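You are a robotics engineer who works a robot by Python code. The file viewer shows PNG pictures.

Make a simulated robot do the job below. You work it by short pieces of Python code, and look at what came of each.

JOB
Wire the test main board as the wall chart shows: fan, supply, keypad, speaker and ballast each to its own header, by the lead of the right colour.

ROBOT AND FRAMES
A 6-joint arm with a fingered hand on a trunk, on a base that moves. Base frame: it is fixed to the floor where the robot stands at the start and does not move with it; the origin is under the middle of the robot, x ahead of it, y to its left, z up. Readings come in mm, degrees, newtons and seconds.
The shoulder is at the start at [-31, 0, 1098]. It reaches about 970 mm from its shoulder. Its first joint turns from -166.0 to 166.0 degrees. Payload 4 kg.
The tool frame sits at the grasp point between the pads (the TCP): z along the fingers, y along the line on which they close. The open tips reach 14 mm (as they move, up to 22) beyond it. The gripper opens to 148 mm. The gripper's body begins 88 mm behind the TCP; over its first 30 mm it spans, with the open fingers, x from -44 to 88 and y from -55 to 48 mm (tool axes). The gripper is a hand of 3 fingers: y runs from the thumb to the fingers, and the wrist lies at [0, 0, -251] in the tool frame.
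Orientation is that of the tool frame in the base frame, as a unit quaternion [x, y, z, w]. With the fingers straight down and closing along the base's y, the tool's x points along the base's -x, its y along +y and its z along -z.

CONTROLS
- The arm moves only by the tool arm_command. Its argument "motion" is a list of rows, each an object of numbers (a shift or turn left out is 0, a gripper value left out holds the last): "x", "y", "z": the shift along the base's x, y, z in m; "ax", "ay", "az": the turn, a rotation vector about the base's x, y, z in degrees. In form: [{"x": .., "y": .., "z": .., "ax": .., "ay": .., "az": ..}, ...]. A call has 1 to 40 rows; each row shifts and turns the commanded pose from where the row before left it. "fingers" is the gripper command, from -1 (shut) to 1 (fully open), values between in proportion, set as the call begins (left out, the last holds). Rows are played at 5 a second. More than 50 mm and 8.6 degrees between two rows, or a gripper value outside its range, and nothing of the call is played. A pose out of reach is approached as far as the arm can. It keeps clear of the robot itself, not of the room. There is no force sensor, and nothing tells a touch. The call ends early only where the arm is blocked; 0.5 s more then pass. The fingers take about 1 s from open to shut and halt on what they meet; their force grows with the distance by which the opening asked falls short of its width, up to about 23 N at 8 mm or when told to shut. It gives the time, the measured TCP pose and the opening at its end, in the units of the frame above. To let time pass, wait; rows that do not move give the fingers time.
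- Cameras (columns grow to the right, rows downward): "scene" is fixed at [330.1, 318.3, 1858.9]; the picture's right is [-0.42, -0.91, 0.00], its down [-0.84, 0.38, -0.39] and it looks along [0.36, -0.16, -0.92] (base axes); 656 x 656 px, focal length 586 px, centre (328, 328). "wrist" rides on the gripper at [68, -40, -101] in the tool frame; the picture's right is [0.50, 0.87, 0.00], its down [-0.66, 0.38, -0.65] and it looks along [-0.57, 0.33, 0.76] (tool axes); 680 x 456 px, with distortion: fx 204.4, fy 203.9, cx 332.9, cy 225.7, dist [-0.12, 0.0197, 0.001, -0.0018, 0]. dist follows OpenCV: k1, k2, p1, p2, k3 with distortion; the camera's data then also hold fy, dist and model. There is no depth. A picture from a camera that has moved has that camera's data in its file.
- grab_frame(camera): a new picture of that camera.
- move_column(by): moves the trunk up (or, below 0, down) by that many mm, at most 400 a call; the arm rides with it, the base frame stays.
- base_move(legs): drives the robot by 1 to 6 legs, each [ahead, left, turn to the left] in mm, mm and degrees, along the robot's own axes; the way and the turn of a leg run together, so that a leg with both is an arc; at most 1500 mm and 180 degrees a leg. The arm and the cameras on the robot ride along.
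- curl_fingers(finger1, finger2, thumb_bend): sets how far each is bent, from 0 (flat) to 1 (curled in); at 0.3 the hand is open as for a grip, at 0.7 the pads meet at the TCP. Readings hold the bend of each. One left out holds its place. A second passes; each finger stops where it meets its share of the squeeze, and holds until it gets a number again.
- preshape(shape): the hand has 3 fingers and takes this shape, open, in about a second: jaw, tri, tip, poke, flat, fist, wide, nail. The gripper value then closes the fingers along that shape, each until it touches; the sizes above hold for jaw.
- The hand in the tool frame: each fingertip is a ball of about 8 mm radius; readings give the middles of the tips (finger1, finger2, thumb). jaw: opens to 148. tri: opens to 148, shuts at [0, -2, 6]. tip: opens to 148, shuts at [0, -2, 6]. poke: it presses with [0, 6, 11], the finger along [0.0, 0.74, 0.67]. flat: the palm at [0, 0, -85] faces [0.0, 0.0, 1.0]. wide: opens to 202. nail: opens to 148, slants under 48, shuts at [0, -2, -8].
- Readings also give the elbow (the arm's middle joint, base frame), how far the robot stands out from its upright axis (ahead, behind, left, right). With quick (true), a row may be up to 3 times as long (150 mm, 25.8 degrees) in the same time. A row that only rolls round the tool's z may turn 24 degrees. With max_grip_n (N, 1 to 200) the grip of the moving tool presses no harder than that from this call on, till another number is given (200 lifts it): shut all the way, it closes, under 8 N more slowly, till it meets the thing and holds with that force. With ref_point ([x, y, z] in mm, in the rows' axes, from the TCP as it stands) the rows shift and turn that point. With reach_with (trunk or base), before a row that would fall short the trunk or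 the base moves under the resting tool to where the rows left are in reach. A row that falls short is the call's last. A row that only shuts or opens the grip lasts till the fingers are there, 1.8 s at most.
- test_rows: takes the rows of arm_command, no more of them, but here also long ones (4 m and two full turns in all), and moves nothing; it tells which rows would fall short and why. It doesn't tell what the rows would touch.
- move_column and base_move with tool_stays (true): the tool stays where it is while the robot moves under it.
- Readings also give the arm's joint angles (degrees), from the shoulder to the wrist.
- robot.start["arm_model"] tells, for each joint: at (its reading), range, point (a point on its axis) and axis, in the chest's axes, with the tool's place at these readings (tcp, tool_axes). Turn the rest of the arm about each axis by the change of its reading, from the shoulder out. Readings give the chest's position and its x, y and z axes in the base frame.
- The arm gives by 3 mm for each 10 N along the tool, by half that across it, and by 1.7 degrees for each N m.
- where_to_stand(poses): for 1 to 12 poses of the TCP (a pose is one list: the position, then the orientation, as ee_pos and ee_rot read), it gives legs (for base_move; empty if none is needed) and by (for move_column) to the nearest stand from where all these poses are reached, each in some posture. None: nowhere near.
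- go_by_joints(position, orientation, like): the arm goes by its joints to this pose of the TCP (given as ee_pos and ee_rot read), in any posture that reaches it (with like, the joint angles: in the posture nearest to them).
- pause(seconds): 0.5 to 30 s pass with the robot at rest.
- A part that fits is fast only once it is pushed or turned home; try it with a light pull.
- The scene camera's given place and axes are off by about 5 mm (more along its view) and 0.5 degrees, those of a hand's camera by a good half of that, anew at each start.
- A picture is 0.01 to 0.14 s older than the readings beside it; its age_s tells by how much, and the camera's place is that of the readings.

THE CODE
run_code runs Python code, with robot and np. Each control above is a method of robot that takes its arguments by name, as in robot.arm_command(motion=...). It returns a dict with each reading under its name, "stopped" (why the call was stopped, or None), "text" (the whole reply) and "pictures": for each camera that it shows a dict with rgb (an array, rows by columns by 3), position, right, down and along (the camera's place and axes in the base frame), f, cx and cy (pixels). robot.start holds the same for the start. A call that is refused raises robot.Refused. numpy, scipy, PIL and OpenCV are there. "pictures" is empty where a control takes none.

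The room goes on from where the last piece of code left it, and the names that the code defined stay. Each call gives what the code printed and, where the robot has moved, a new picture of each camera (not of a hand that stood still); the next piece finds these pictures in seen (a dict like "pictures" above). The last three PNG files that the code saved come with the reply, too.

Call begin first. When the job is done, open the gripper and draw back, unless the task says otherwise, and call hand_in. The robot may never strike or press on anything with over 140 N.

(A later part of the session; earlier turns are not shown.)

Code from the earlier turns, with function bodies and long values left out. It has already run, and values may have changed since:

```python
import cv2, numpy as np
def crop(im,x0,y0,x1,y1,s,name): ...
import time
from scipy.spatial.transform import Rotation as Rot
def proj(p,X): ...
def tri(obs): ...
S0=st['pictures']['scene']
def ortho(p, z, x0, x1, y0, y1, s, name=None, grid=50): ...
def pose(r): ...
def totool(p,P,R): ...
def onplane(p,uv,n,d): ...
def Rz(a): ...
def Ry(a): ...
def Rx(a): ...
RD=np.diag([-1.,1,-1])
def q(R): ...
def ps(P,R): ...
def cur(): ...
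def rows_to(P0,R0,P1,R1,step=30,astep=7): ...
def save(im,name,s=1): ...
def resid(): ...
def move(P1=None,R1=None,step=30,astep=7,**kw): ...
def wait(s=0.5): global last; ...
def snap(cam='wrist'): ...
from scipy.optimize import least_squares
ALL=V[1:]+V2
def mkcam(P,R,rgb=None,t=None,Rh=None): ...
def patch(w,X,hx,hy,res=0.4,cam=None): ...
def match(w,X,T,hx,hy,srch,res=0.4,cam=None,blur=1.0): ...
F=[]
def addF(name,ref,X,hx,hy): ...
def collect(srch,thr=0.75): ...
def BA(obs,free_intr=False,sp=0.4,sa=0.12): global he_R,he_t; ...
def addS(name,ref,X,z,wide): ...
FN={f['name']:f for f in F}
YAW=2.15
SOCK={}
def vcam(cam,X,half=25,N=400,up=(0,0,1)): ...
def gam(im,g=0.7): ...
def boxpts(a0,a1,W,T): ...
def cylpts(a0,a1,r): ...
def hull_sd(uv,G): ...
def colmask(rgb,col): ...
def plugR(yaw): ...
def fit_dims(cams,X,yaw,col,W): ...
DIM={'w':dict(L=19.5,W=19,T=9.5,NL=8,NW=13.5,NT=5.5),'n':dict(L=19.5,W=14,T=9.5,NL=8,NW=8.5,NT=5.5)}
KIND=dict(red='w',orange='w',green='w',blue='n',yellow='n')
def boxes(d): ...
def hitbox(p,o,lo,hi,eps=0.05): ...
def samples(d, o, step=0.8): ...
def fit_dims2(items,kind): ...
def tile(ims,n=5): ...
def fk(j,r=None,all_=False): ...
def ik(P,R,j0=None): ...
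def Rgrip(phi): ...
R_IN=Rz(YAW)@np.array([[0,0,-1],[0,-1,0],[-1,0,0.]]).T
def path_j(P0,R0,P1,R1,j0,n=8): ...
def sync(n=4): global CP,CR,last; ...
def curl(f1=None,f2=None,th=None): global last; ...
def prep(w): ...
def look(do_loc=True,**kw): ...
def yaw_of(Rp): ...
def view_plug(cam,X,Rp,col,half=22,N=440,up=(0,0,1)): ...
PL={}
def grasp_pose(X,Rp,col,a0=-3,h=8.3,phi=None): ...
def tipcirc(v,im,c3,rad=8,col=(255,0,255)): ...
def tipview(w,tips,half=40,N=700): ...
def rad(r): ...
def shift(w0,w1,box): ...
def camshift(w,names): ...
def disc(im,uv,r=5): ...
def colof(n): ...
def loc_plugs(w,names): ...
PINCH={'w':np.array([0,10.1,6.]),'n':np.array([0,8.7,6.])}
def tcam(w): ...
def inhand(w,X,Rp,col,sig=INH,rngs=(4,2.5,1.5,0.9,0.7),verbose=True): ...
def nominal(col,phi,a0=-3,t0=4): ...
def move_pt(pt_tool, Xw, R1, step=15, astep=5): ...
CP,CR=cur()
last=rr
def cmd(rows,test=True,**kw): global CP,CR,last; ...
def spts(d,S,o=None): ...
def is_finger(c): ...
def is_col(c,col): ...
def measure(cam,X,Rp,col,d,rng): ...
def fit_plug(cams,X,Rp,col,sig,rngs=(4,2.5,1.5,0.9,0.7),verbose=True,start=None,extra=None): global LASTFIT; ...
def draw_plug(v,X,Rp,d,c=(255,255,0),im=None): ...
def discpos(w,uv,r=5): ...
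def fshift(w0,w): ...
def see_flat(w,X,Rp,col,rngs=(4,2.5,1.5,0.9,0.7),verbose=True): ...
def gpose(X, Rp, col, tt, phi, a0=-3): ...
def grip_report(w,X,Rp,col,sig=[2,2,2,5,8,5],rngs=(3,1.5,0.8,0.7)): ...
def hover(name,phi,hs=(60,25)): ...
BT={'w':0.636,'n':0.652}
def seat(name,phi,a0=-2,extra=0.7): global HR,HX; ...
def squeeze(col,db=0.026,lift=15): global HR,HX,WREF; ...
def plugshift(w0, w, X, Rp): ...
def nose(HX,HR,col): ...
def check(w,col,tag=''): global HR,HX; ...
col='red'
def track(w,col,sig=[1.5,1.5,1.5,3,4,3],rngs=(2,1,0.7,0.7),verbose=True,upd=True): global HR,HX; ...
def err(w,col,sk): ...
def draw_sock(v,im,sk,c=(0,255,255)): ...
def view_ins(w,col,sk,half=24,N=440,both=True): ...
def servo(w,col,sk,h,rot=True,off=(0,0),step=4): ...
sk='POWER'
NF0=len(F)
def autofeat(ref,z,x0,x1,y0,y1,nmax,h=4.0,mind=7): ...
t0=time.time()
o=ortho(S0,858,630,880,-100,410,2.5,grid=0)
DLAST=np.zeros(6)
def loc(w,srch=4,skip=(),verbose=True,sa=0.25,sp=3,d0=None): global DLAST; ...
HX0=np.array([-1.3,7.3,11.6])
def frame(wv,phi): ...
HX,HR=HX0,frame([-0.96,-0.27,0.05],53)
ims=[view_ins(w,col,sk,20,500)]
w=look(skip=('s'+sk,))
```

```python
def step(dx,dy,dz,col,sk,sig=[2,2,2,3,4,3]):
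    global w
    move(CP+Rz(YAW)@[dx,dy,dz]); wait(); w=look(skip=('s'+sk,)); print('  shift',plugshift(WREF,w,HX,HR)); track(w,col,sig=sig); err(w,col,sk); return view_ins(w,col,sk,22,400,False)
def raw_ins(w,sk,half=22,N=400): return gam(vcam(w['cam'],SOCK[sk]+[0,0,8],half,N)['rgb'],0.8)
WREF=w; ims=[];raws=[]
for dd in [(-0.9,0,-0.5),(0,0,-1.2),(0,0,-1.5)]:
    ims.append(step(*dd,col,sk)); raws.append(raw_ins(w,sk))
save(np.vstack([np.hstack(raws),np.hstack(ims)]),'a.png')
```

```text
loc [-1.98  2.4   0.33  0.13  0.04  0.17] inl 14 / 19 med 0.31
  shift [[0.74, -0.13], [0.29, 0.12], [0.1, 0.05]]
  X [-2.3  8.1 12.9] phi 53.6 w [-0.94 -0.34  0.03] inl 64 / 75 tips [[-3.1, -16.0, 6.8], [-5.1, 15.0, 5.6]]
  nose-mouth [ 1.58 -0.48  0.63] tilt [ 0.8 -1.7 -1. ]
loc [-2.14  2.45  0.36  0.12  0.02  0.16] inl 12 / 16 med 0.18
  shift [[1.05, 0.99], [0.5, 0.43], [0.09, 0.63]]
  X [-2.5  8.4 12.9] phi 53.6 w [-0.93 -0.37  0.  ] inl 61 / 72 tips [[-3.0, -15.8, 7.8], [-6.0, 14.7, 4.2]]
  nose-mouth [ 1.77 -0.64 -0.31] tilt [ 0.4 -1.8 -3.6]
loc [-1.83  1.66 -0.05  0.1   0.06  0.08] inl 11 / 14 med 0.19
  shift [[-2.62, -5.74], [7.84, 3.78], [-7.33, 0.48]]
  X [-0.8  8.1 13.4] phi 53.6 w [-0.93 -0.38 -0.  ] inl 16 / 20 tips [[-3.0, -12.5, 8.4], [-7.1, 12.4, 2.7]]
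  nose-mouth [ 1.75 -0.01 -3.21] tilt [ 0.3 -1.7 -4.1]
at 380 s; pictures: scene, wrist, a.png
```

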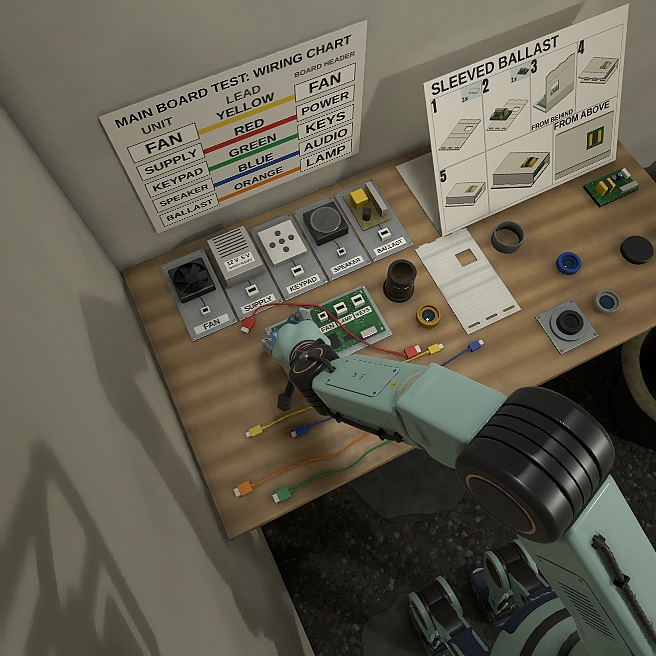

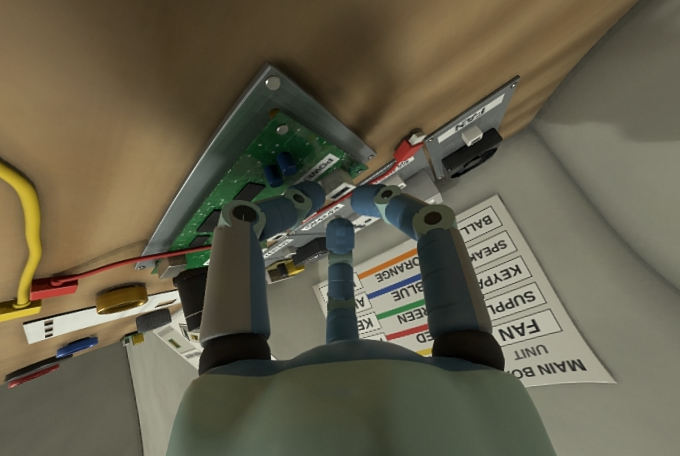

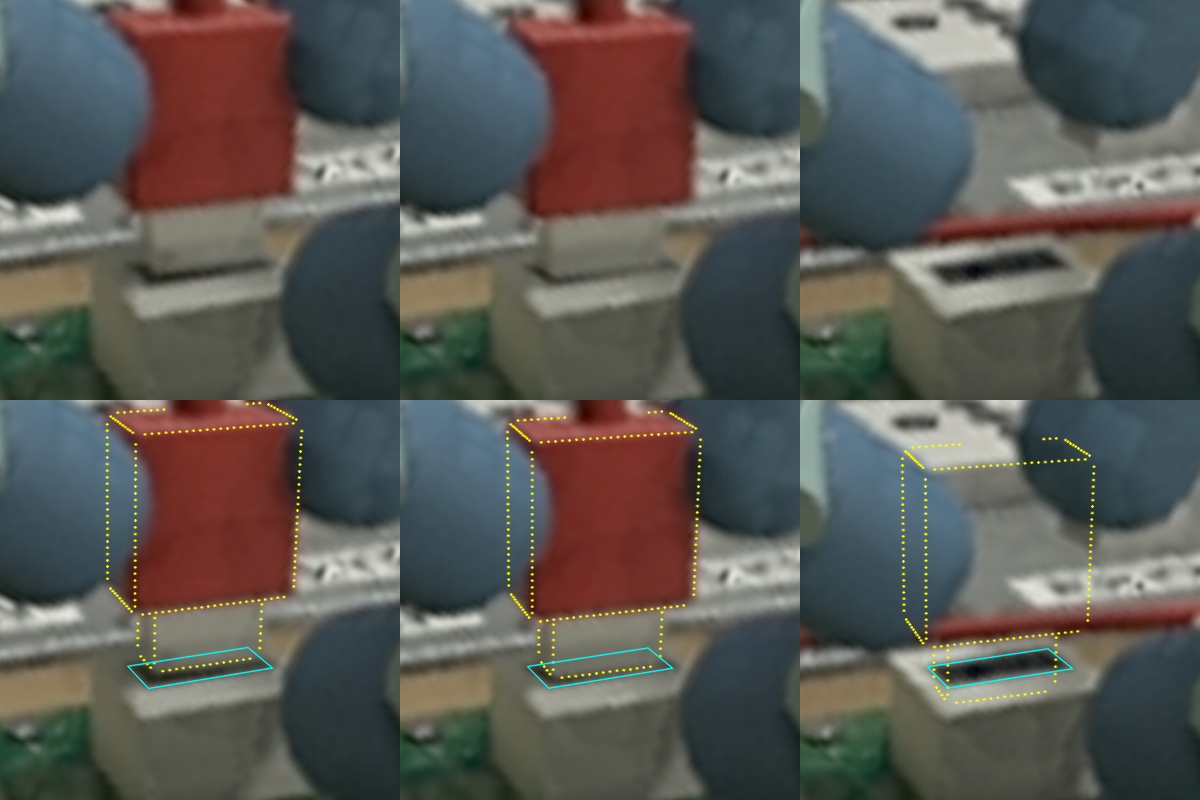

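```python
move(CP+[-20,0,70],step=15); curl(0.6,0.6,0.6)
move([740,270,950],Rz(-30)@RD); wait(); w=look()
save(ortho(w['cam'],855,560,900,-60,400,3),'a.png')
```

```text
loc [-2.51 -0.12  0.54  0.55 -0.35 -0.37] inl 35 / 37 med 0.12
at 386 s; pictures: scene, wrist, a.png
```

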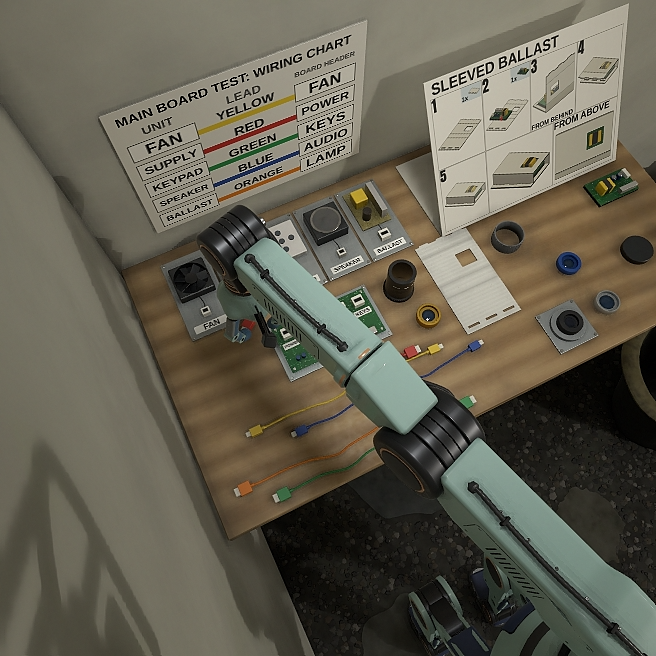

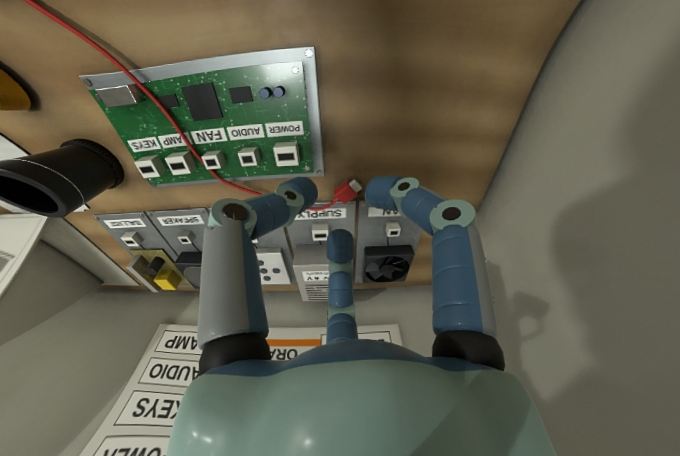

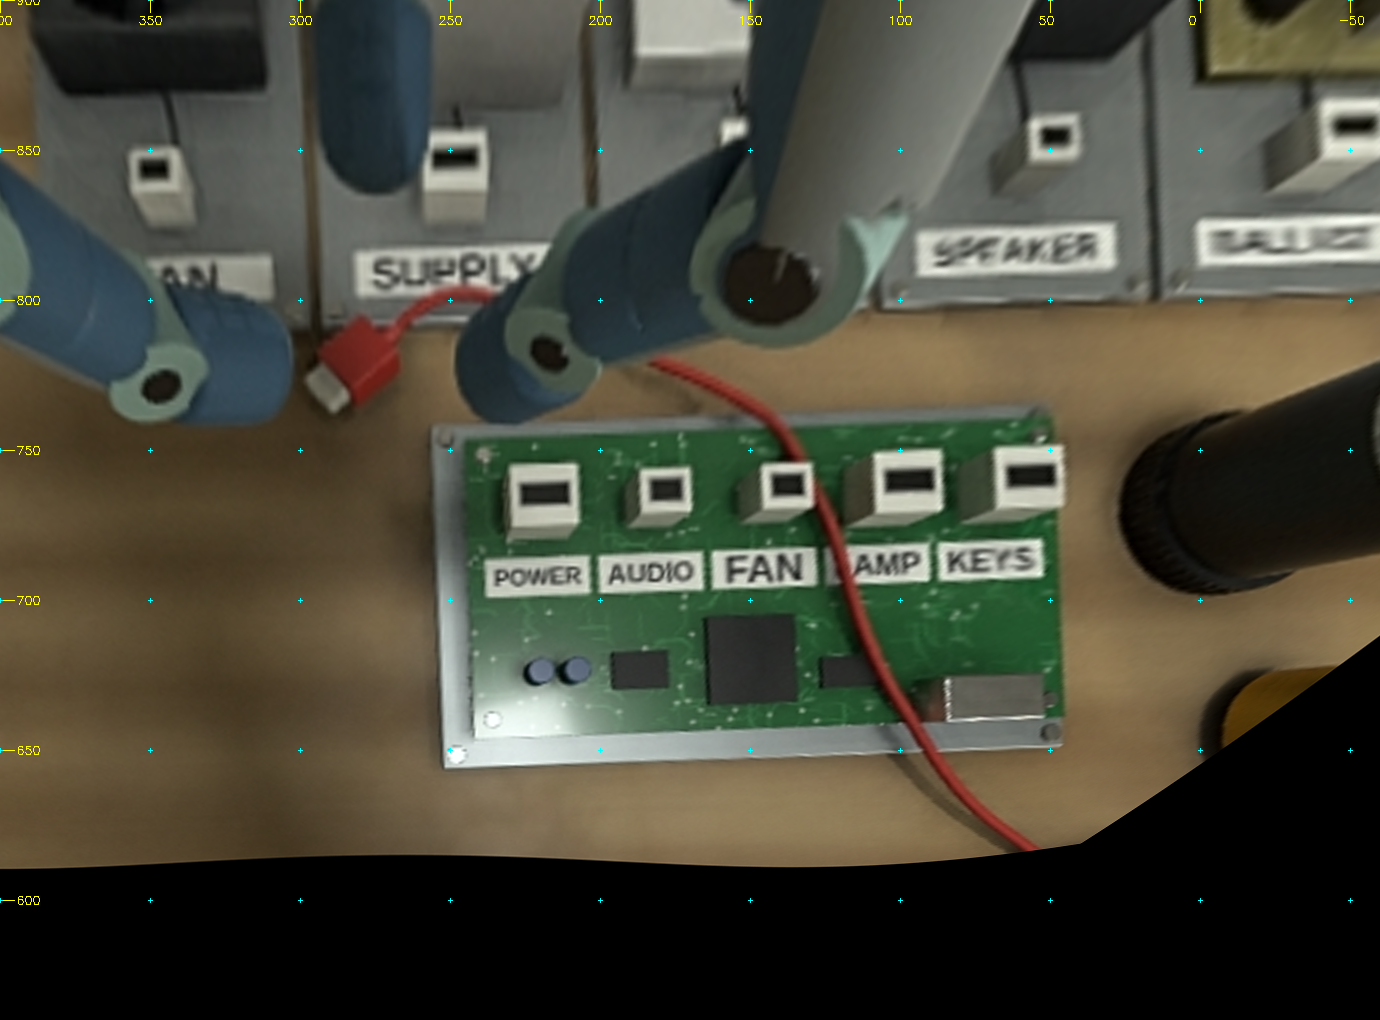

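```python
col='red'
X,Rp=fit_plug(w['cam'],np.array([781,280,855.3]),Rz(138),col,[5,5,1,8,8,12]); print(X.round(1),Rot.from_matrix(Rp).as_euler('ZYX',degrees=True).round(1))
ims=[view_plug(w['cam'],X,Rp,col,25,400)]
PL['redL']=(X,Rp)
Pg,Rg=gpose(X,Rp,col,40,0); print(path_j(CP,CR,CP,Rz(-100)@RD,last['joint angles'])[0].round(0),ik(Pg,Rg,[-25,60,0,30,0,80,150]))
save(np.vstack(ims),'a.png')
```

```text
plug fit [ 1.47  0.78 -0.05  3.76 -3.2  -6.06] n 115 inl 106 med px 0.07
[779.4 280.4 855.2] [131.8  -3.    3.9]
[-20.  68.   0.  12.  -3.  91.  30.] (array([-20.11866457,  71.6143568 ,   0.        ,  12.0819973 ,
        -3.08563162,  82.69382401,  68.6276245 ]), np.float64(23.28301527737924))
at 386 s; pictures: a.png
```

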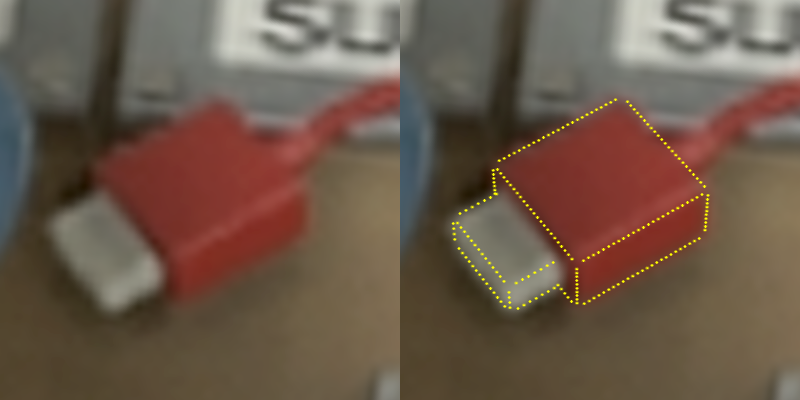

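```python
move([620,220,990],Rz(-90)@RD)
def base(dx,dy=0):
    global last,DLAST
    last=robot.base_move(legs=[[dx,dy,0]]); print(last['robot x, y, heading'],last['stopped']); sync(); DLAST=np.zeros(6)
base(110)
move([760,260,950],Rz(-100)@RD); wait(); w=look(srch=6)
Pg,Rg=gpose(*PL['redL'],col,45,0)
move(Pg,Rg); wait(); w=look(); print(last['joint angles'])
X,Rp=fit_plug(w['cam'],*PL['redL'],col,[3,3,1,5,5,5]); print(X.round(1),Rot.from_matrix(Rp).as_euler('ZYX',degrees=True).round(1))
save(view_plug(w['cam'],X,Rp,col,30,450),'a.png')
```

```text
off by [-0.8  0.6  0.8 -0.6 -0.9 -0.6]
[203.3, 25.4, 0.5] None
sync [728.9 222.3 990.8] [0.6 0.8 0.7]
loc [-0.21  2.46 -1.18  0.03 -0.    0.4 ] inl 17 / 17 med 0.12
loc [ 0.73  3.59  0.38 -0.25  0.06  0.15] inl 16 / 18 med 0.15
[-23.5, 47.7, 0.0, 60.0, -4.2, 64.3, 73.8]
plug fit [-0.29 -0.26  0.46  5.41 -2.58 -3.32] n 113 inl 93 med px 0.13
[779.8 280.4 855.7] [128.2  -5.2   9.6]
at 398 s; pictures: scene, wrist, a.png
```

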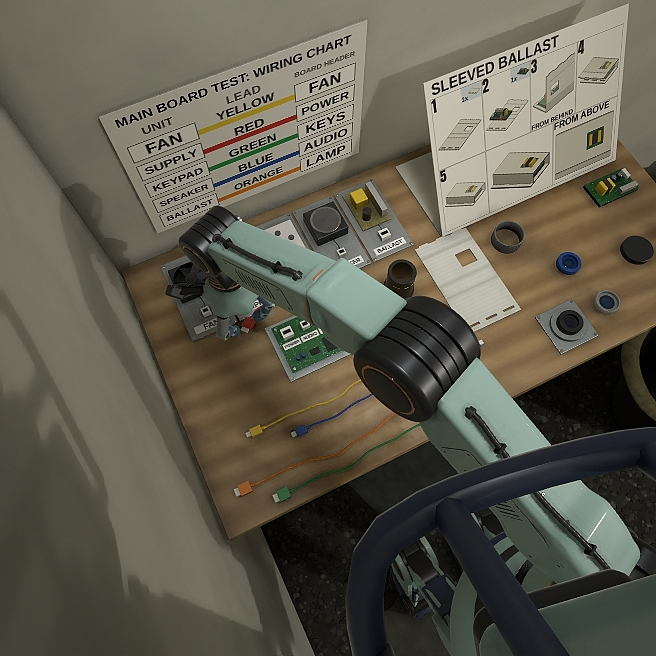

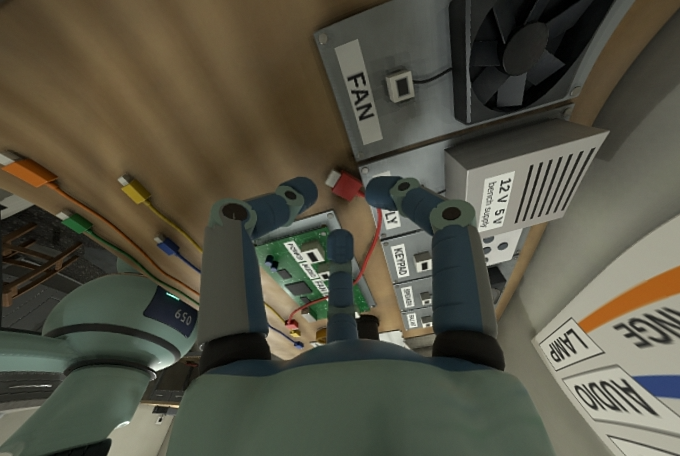

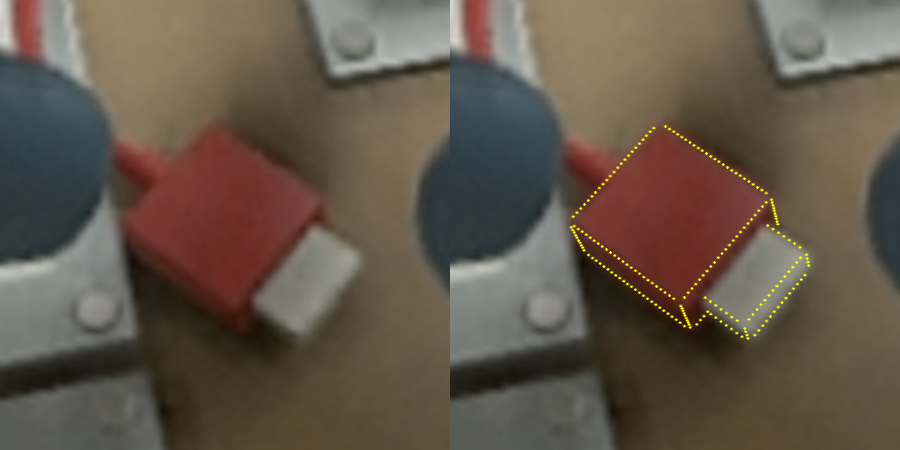

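```python
Rq=Rz(130)
d=w['d'][:3].copy()
Pg,Rg=gpose(np.array([779.8,280.4,855.3]),Rq,col,0,0,a0=2)
curl(0.61,0.61,0.58)
move(Pg-d+[0,0,16],Rg,step=8); wait(); w=look(); d=w['d'][:3].copy()
move(Pg-d+[0,0,5.8],Rg,step=4); wait(); w=look(); ims=[tipview(w,[],35,450)]
curl(0.655,0.655); wait(); w=look(False); print(last['fingertips']); ims.append(tipview(w,[],35,450))
move(CP+[-25,22,3],step=5); wait(); w=look(False); print(last['fingertips']); ims.append(tipview(w,[],35,450))
save(np.hstack(ims),'a.png')
```

```text
loc [ 0.8   3.45  0.37 -0.05  0.05  0.35] inl 19 / 21 med 0.16
loc [ 1.06  2.34  1.62 -0.01 -0.13  0.35] inl 19 / 20 med 0.17
[[14.8, 6.8, 8.5], [-18.1, 9.4, 7.7], [0.3, -32.0, 5.9]]
[[14.7, 4.9, 10.0], [-13.7, 7.8, 5.9], [0.3, -32.0, 5.9]]
at 406 s; pictures: scene, wrist, a.png
```

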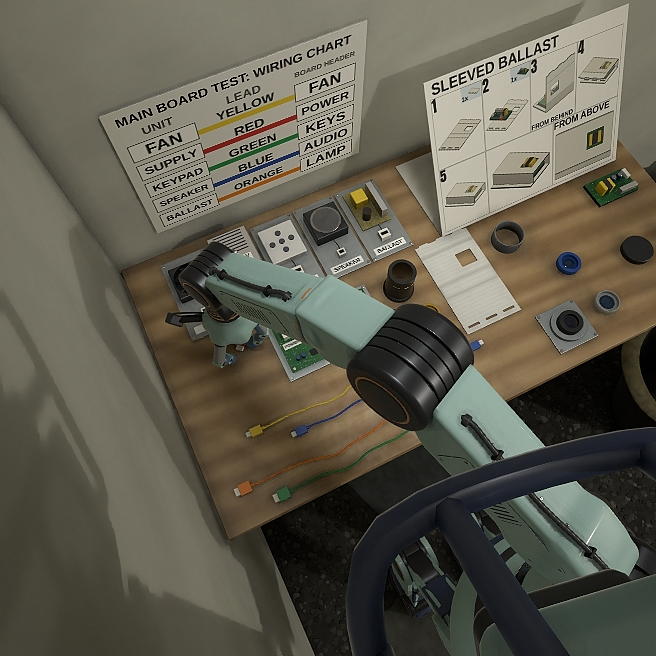

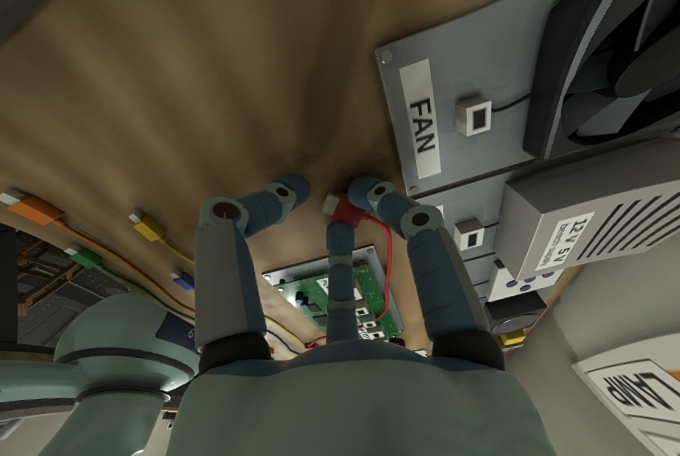

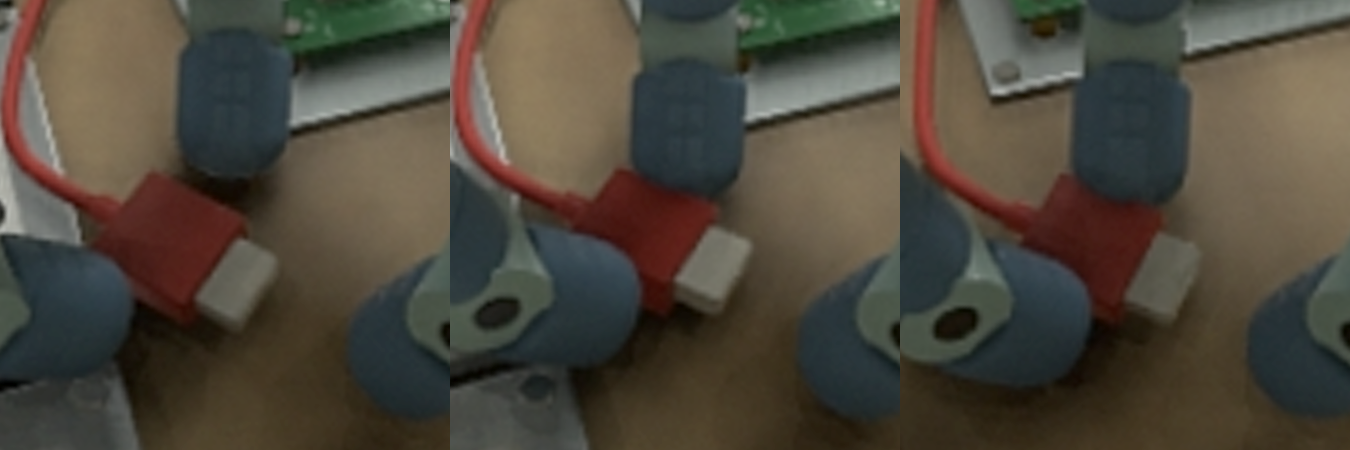

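```python
move(CP+[0,0,-3]); curl(0.63,0.63); curl(0.612,0.612); move(CP+[0,0,3]); wait(); w=look()
Xp=w['TP']+w['TR']@PINCH['w']
X,Rp=fit_plug(w['cam'],np.r_[Xp[:2],855.3],Rz(130),col,[5,5,1,5,5,15]); print(X.round(1),Rot.from_matrix(Rp).as_euler('ZYX',degrees=True).round(1))
PL['redL']=(X-w['d'][:3],Rp)
def seat(name,phi,a0=-2,extra=0.7,nextra=1):
    global HX,HR
    X,Rp=PL[name]; col=colof(name); b=BT[KIND[col]]
    curl(b-0.02,b-0.02)
    for tt in (12,6.5):
        move(*gpose(X,Rp,col,tt,phi,a0),step=5); wait(); w=look(False); X,Rp=see_flat(w,X,Rp,col,(2.5,1.5,1,0.7),False)
    Pg,Rg=gpose(X,Rp,col,6.5,phi,a0)
    if np.linalg.norm((Pg-CP)[:2])>0.6:
        move(np.r_[Pg[:2],CP[2]],Rg); wait(); w=look(False); X,Rp=see_flat(w,X,Rp,col,(2,1,0.7),False)
    curl(b,b); wait(); w0=look(False); X,Rp=see_flat(w0,X,Rp,col,(2,1,0.7)); ims=[tipview(w0,[],30,400)]
    Xh,Rh=X,Rp; k=0
    for i in range(14):
        move(CP+[0,0,-(extra if k else 1)]); wait(); w=look(False); s1,s2=fshift(w0,w)
        Xh,Rh=fit_plug(w['cam'],Xh,Rp,col,[2,2,2,3,3,3],rngs=(1.5,0.8),verbose=False)
        print(i,s1,s2,last['fingertips'][:2],(Xh-X).round(1),'tips in plug',((CP+np.array(last['fingertips'][:2])@CR.T-Xh)@Rh).round(1).tolist())
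        if k or min(np.abs(s1).max(),np.abs(s2).max())>0.5: k+=1
        if k>nextra: break
    PL[name]=(X,Rp); HX,HR=grip_report(w,CR.T@(Xh-CP),CR.T@Rh,col); ims.append(tipview(w,[],30,400))
    return ims
ims=seat('redL',0,extra=1,nextra=4); save(tile(ims,2),'a.png')
```

```text
off by [ 0.1 -1.8  3.6  0.  -0.1  0.2]
loc [-0.04  1.69 -0.42 -0.    0.02  0.32] inl 6 / 9 med 0.26
plug fit [-0.4   2.85 -0.77  0.14 -0.34 -1.56] n 92 inl 74 med px 0.15
[750.8 300.1 854.5] [ 1.284e+02 -3.000e-01  1.000e-01]
plug fit [ 0.06 -0.19 -0.06 -0.    0.01  1.33] n 70 inl 56 med px 0.13
  flat [751.3 298.2 853.9] 130.0
0 [0.01 0.01] [-0.01 -0.  ] [[17.8, 11.0, 5.2], [-17.6, 11.0, 6.6]] [-0.3 -0.8 -0.8] tips in plug [[-2.9, -18.3, 7.5], [-2.1, 17.0, 5.4]]
1 [0.01 0.01] [ 0.05 -0.  ] [[17.8, 11.0, 5.2], [-17.6, 11.0, 6.6]] [-0.3 -0.8 -1.9] tips in plug [[-2.8, -18.4, 7.5], [-2.1, 17.0, 5.6]]
2 [ 0.22 -0.87] [-0.   -0.04] [[18.2, 10.5, 5.2], [-17.6, 11.0, 6.6]] [-0.6 -1.7 -0.9] tips in plug [[-2.0, -19.7, 5.4], [-1.5, 16.1, 3.8]]
3 [ 0.04 -0.2 ] [-0.02 -0.02] [[18.0, 10.4, 6.0], [-17.6, 11.0, 6.6]] [-0.8 -1.7 -1.7] tips in plug [[-1.9, -19.7, 4.3], [-1.7, 15.9, 3.7]]
off by [ 1.7  1.1  3.8  0.1 -0.3  0.1]
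4 [ 1.58 -0.95] [ 0.4  -0.03] [[19.4, 11.3, 5.7], [-17.7, 10.8, 4.4]] [-0.3 -2.2 -2.5] tips in plug [[-1.8, -21.0, 4.3], [-1.0, 16.1, 5.7]]
off by [-0.7  0.7  5.5 -0.  -0.3  0.1]
5 [-2.35 -0.11] [-0.42 -2.46] [[17.3, 10.5, 7.2], [-16.2, 10.5, 7.3]] [-0.8 -1.5 -4.4] tips in plug [[-2.8, -18.8, 3.5], [-0.1, 14.6, 4.2]]
off by [-0.2  0.   5.3 -0.1 -0.1  0.1]
6 [ 1.73 -1.36] [-0.27  1.25] [[19.0, 10.4, 4.6], [-20.1, 11.3, 5.0]] [ 0.1 -2.7 -4.8] tips in plug [[0.4, -20.5, 6.3], [-1.1, 18.6, 5.1]]
off by [-3.2 -1.8  5.9 -0.3  0.   0. ]
7 [-1.67 -1.05] [-1.28  2.06] [[18.7, 9.3, 5.4], [-21.9, 9.8, 5.2]] [ 0.7 -3.  -5.1] tips in plug [[1.2, -20.1, 4.0], [1.8, 20.5, 4.9]]
off by [-1.5 -0.5  7.1  0.1  0.3  0. ]
8 [-4.1 -0.9] [-0.88  1.02] [[17.9, 9.1, 5.5], [-17.9, 9.2, 5.3]] [ 0.8 -3.6 -6.9] tips in plug [[2.1, -19.6, 5.1], [2.8, 16.2, 5.2]]
off by [-1.1  1.   7.6  0.1 -0.1  0.1]
9 [-7.12 -2.32] [-1.06  3.21] [[17.3, 5.3, 5.3], [-21.6, 11.3, 5.1]] [ 1.1 -4.  -7.6] tips in plug [[6.3, -19.3, 4.4], [1.5, 19.8, 5.7]]
X [-1.8 12.3 10.6] phi 0.5 w [-1.    0.04  0.03] inl 63 / 76 tips in plug [[6.2, -19.5, 4.8], [1.8, 19.6, 6.0]]
at 425 s; pictures: scene, wrist, a.png
```

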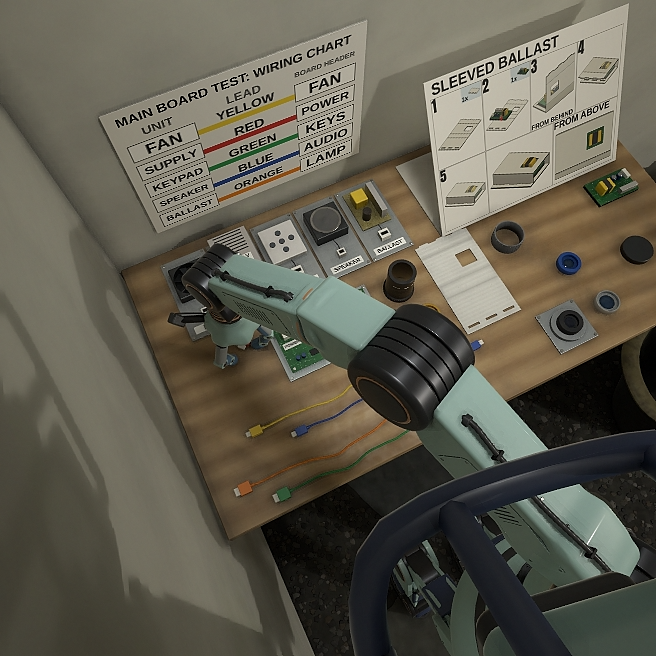

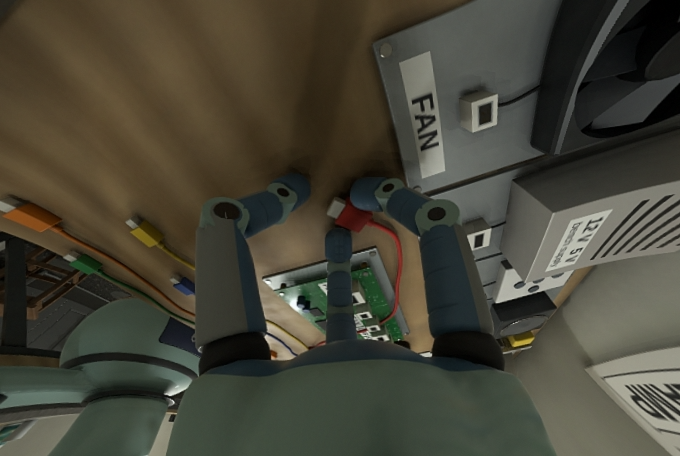

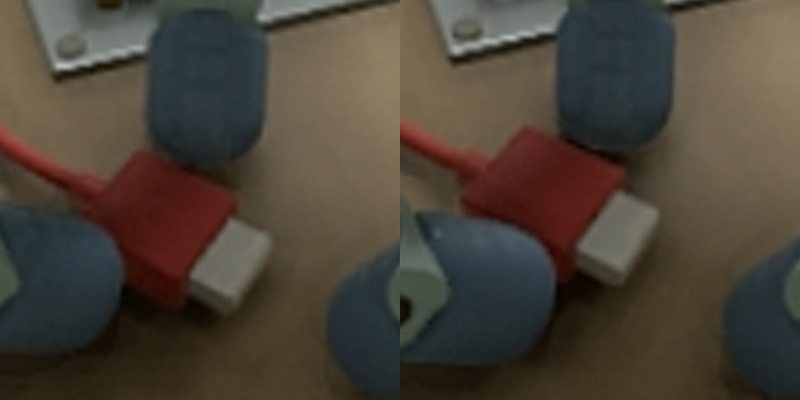

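```python
move(CP+[0,0,13],step=5); curl(0.61,0.61,0.58); wait(); w=look()
X,Rp=see_flat(w,X,Rp,col); X=X-w['d'][:3]; PL['redL']=(X,Rp)
def grip(f,n=3,**kw): return cmd([{'x':0}]*n,test=False,fingers=float(f),**kw)
last=robot.preshape(shape='jaw') if False else last
print(last['shape'])
move(CP+[0,0,25],step=8)
grip(-0.55); wait(); print(last['shape'],last['gripper_width'],last['fingertips'])
for tt in (12,6):
    move(*gpose(X,Rp,col,tt,0,a0=0),step=5); wait(); w=look(False); X,Rp=see_flat(w,X,Rp,col,(2.5,1.5,1,0.7))
move(*gpose(X,Rp,col,4.6,0,a0=0)); wait(); w=look(False); ims=[tipview(w,[],30,400)]
HX,HR=grip_report(w,CR.T@(X-CP),CR.T@Rp,col)
grip(-1,n=10,max_grip_n=5); wait(1); w=look(False); print(last['gripper_width'],last['fingertips']); ims.append(tipview(w,[],30,400))
HX,HR=grip_report(w,HX,HR,col,sig=[5,3,2,5,8,8],rngs=(5,3,1.5,0.8,0.7))
move(CP+[0,0,12],step=4); wait(1); w=look(False); print(last['gripper_width'],last['fingertips']); ims.append(tipview(w,[],30,400))
HX,HR=grip_report(w,HX,HR,col)
save(np.hstack(ims),'a.png')
```

```text
loc [-1.38  1.67 -1.36 -0.01 -0.02  0.15] inl 7 / 8 med 0.11
plug fit [-3.65  1.25 -0.75 -0.01 -0.01  2.9 ] n 77 inl 59 med px 0.27
  flat [752.1 296.4 853.3] 131.3
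fingers
jaw 32.7 [[21.0, 12.1, 6.0], [-21.2, 11.1, 6.1], [-0.1, -24.1, 5.4]]
plug fit [ 0.04  0.81  0.04  0.    0.   -0.37] n 77 inl 55 med px 0.14
  flat [752.8 294.3 854. ] 131.0
plug fit [1.12 0.92 0.32 0.02 0.01 0.86] n 78 inl 63 med px 0.14
  flat [751.4 294.5 854.3] 131.8
X [ 0.1 10.2 11.4] phi 1.0 w [-1. -0.  0.] inl 64 / 81 tips in plug [[-2.0, -20.9, 5.4], [-1.0, 21.3, 5.3]]
18.0 [[16.5, 7.7, 5.8], [-15.1, 7.7, 5.8], [-0.2, -11.8, 4.4]]
X [-0.1  8.7 11.9] phi -0.4 w [-1.    0.04  0.04] inl 25 / 32 tips in plug [[0.5, -16.8, 5.4], [1.6, 14.7, 6.7]]
16.6 [[16.3, 5.3, 5.8], [-14.7, 6.1, 6.4], [-0.3, -11.3, 4.6]]
X [ 0.6  8.2 12.3] phi -10.5 w [-1.    0.04  0.06] inl 25 / 34 tips in plug [[3.2, -16.1, 5.1], [4.0, 14.9, 6.2]]
at 441 s; pictures: scene, wrist, a.png
```

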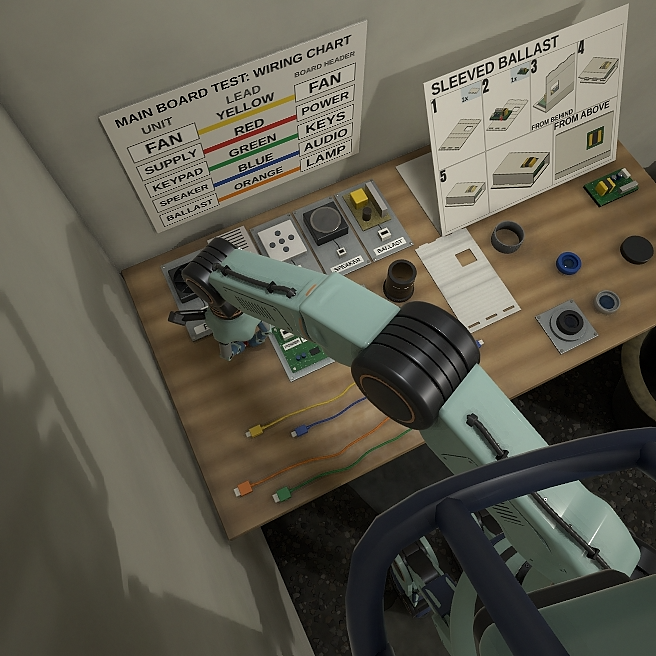

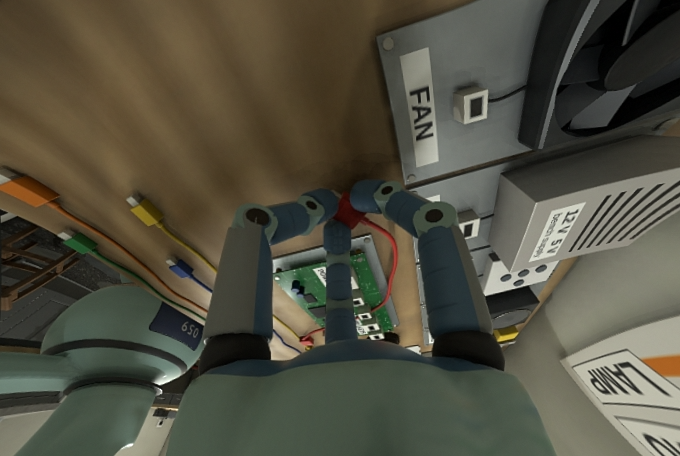

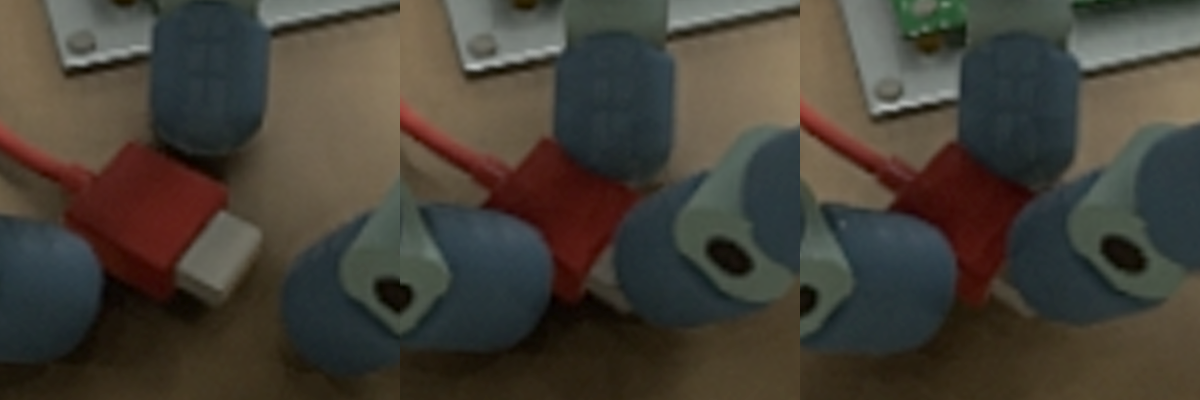

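```python
move([735,255,960],step=12); wait(); w=look(False); print(last['fingertips']); ims=[w['rgb']]
move([660,260,950],Rz(-175)@RD,step=12,astep=4); wait(); w=look(False); print(last['fingertips']); ims.append(w['rgb'])
move([650,345,885],step=12); wait(); w=look(False); print(last['fingertips']); ims.append(w['rgb'])
save(tile(ims,2),'a.png')
```

```text
[[16.3, 5.3, 5.8], [-14.7, 6.1, 6.4], [0.3, -12.3, 3.8]]
[[16.3, 5.3, 5.8], [-14.7, 6.1, 6.4], [0.3, -12.3, 3.8]]
[[16.3, 5.3, 5.8], [-14.7, 6.1, 6.4], [-0.2, -10.7, 3.7]]
at 449 s; pictures: scene, wrist, a.png
```

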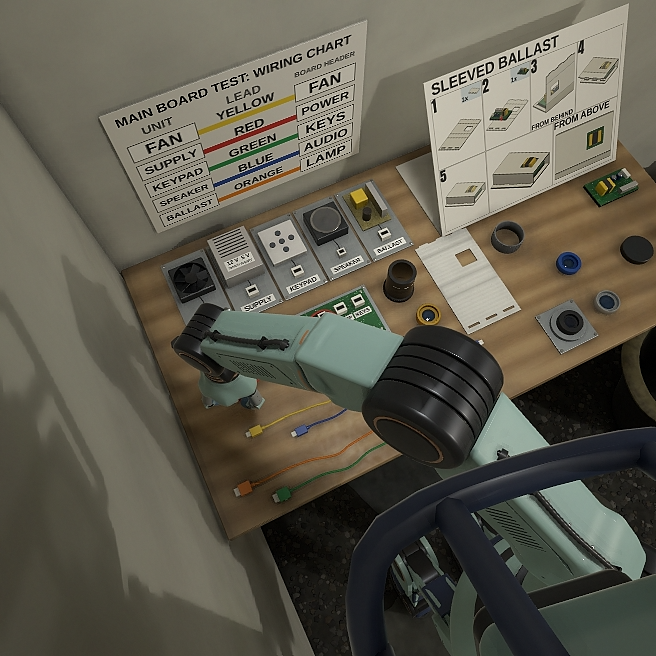

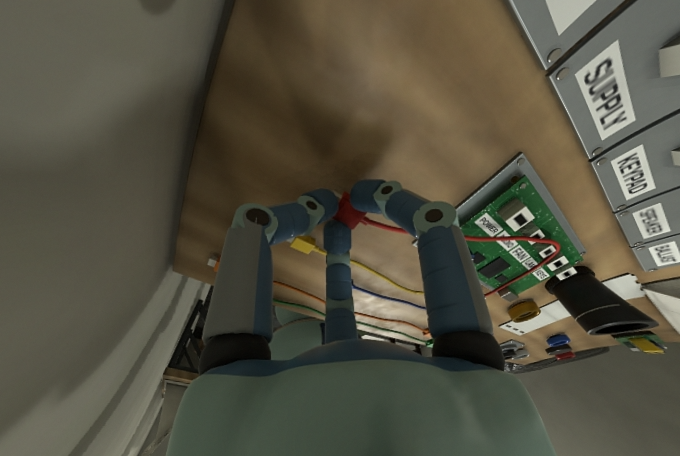

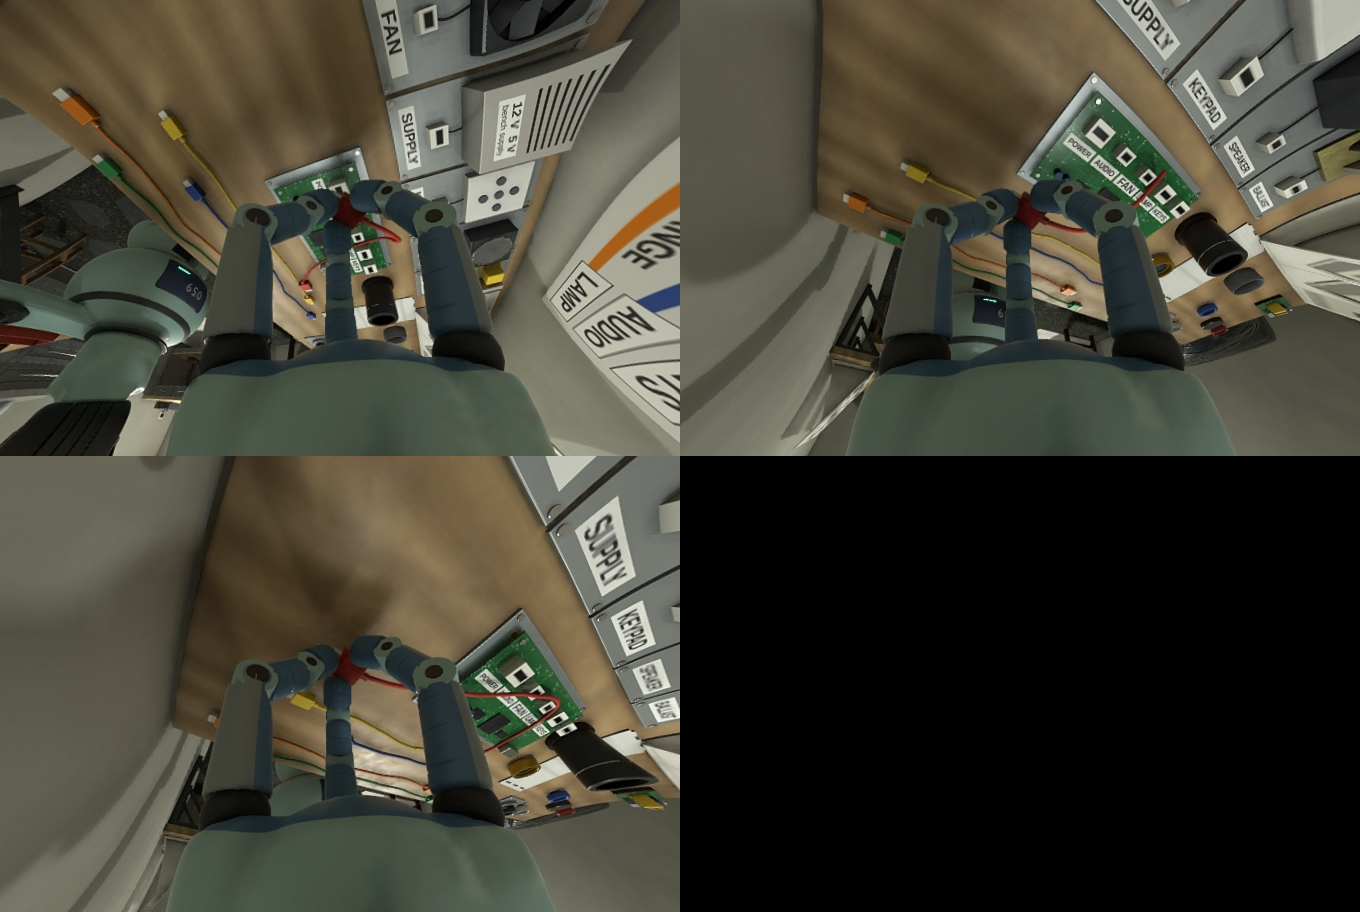

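```python
w=look(); v=vcam(w['cam'],[700,140,870],110,900); save(gam(v['rgb']),'a.png')
s=snap('scene'); crop(s['rgb'],270,270,420,380,7,'b.png')
```

```text
loc [ 0.51  2.25 -0.12  0.19  0.09  0.32] inl 14 / 16 med 0.15
at 449 s; pictures: a.png, b.png
```

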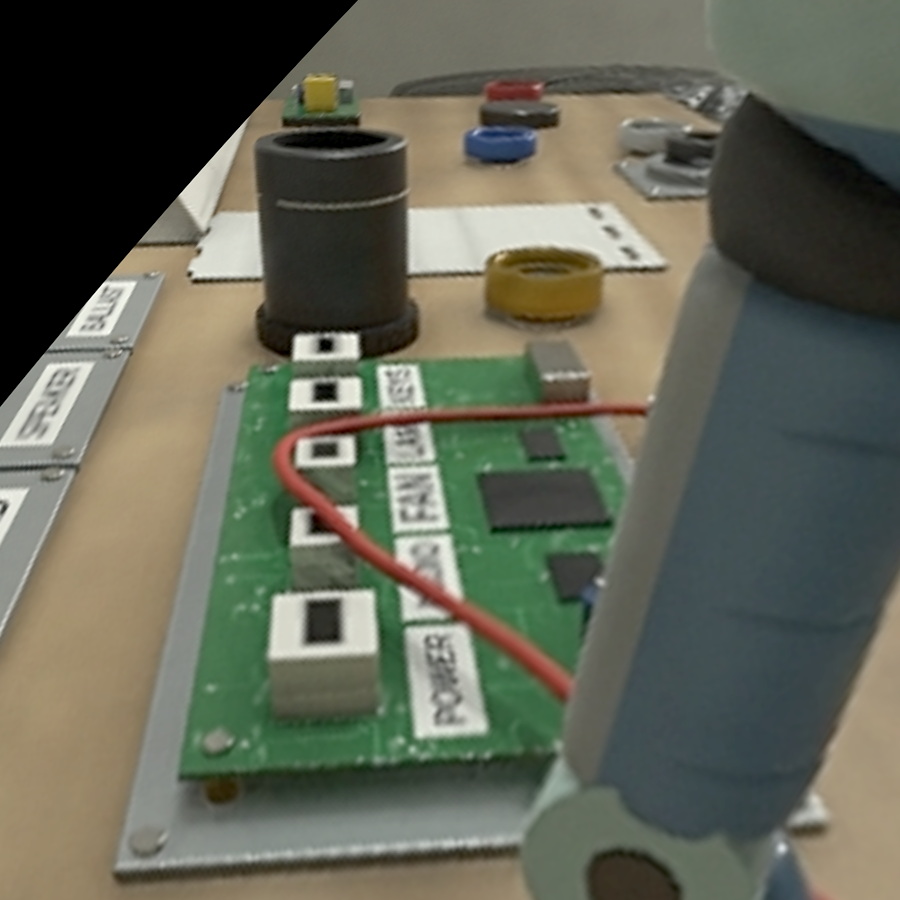

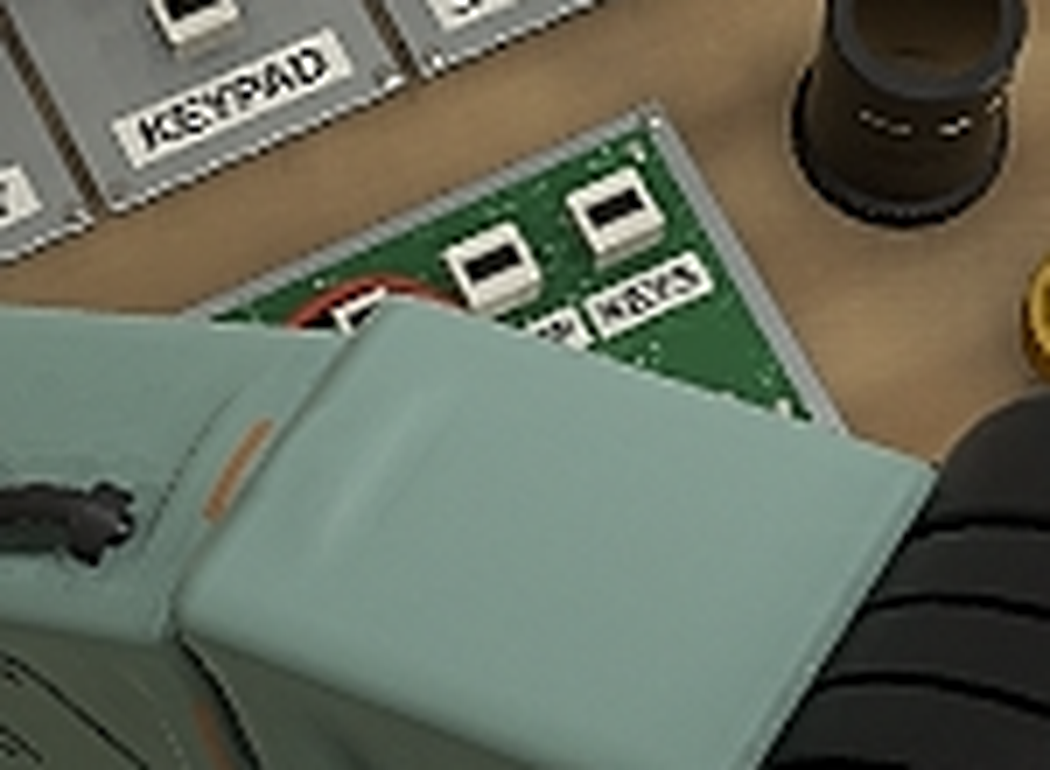

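```python
move([680,270,960],step=12); move([705,185,1050],step=12); move([705,170,1090],step=8); wait(); w=look(False); ims=[w['rgb']]
move([640,175,1100],step=10); wait(); w=look(False); ims.append(w['rgb']); print(last['fingertips'])
save(np.hstack(ims),'a.png')
```

```text
[[14.4, 6.0, 5.8], [-14.7, 6.1, 6.4], [-0.2, -10.7, 3.7]]
at 459 s; pictures: scene, wrist, a.png
```

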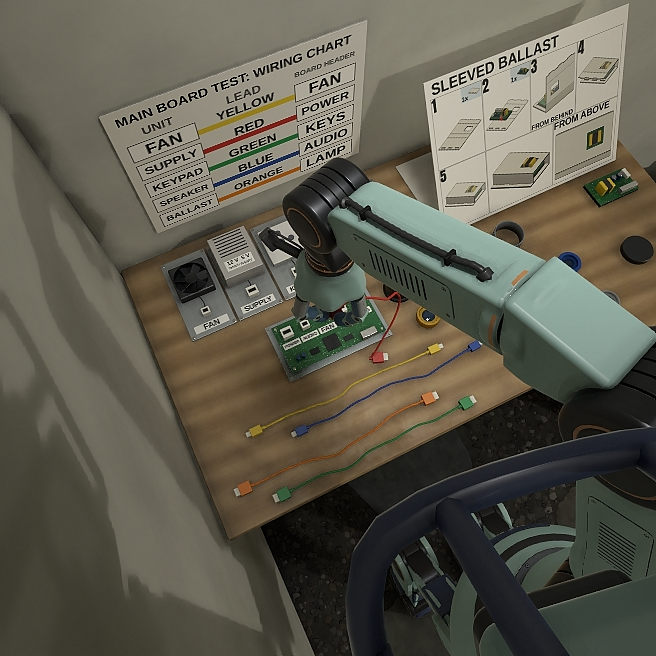

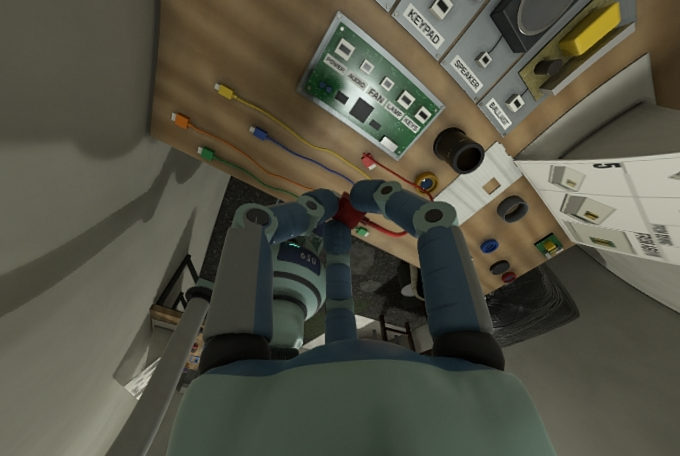

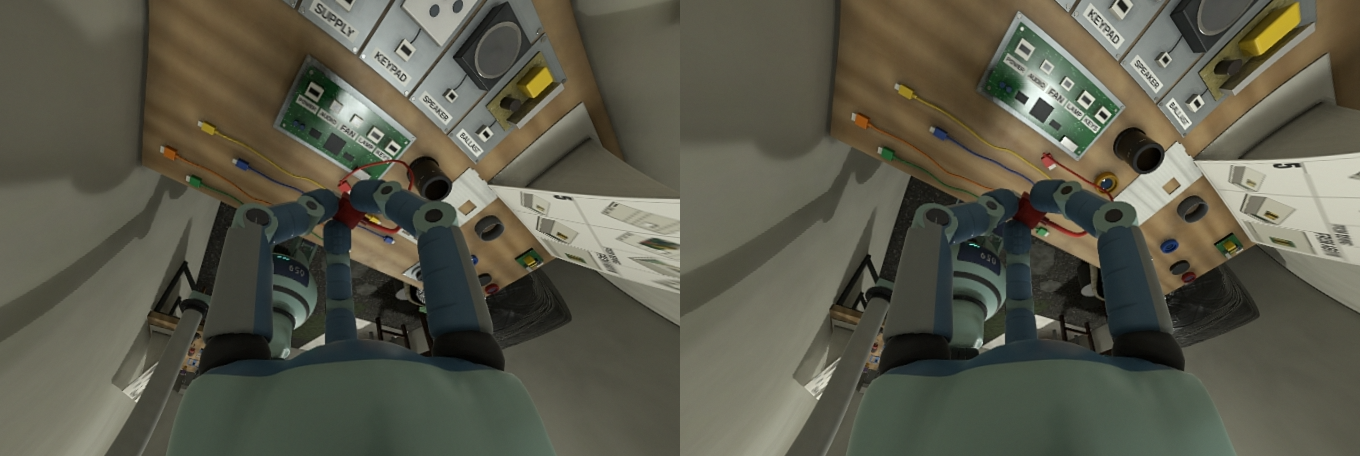

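```python
move([625,250,1060],step=12); move([630,330,980],step=12); move([645,372,900],step=10); wait(); w=look()
move([645,372,869],step=6); wait(); w=look(); print(w['TP'])
grip(-0.5,n=5); move(CP+[0,0,60],step=10); wait(); w=look()
save(ortho(w['cam'],855,450,800,-60,450,2.5),'a.png')
```

```text
loc [-0.34  3.02 -0.03  0.08  0.14  0.07] inl 5 / 5 med 0.04
loc [-0.48  1.92 -0.45 -0.01  0.05  0.09] inl 7 / 7 med 0.21
[644.52419975 373.92492444 868.54927431]
loc [-1.06  2.09 -0.23  0.03  0.11  0.09] inl 4 / 4 med 0.05
at 473 s; pictures: scene, wrist, a.png
```

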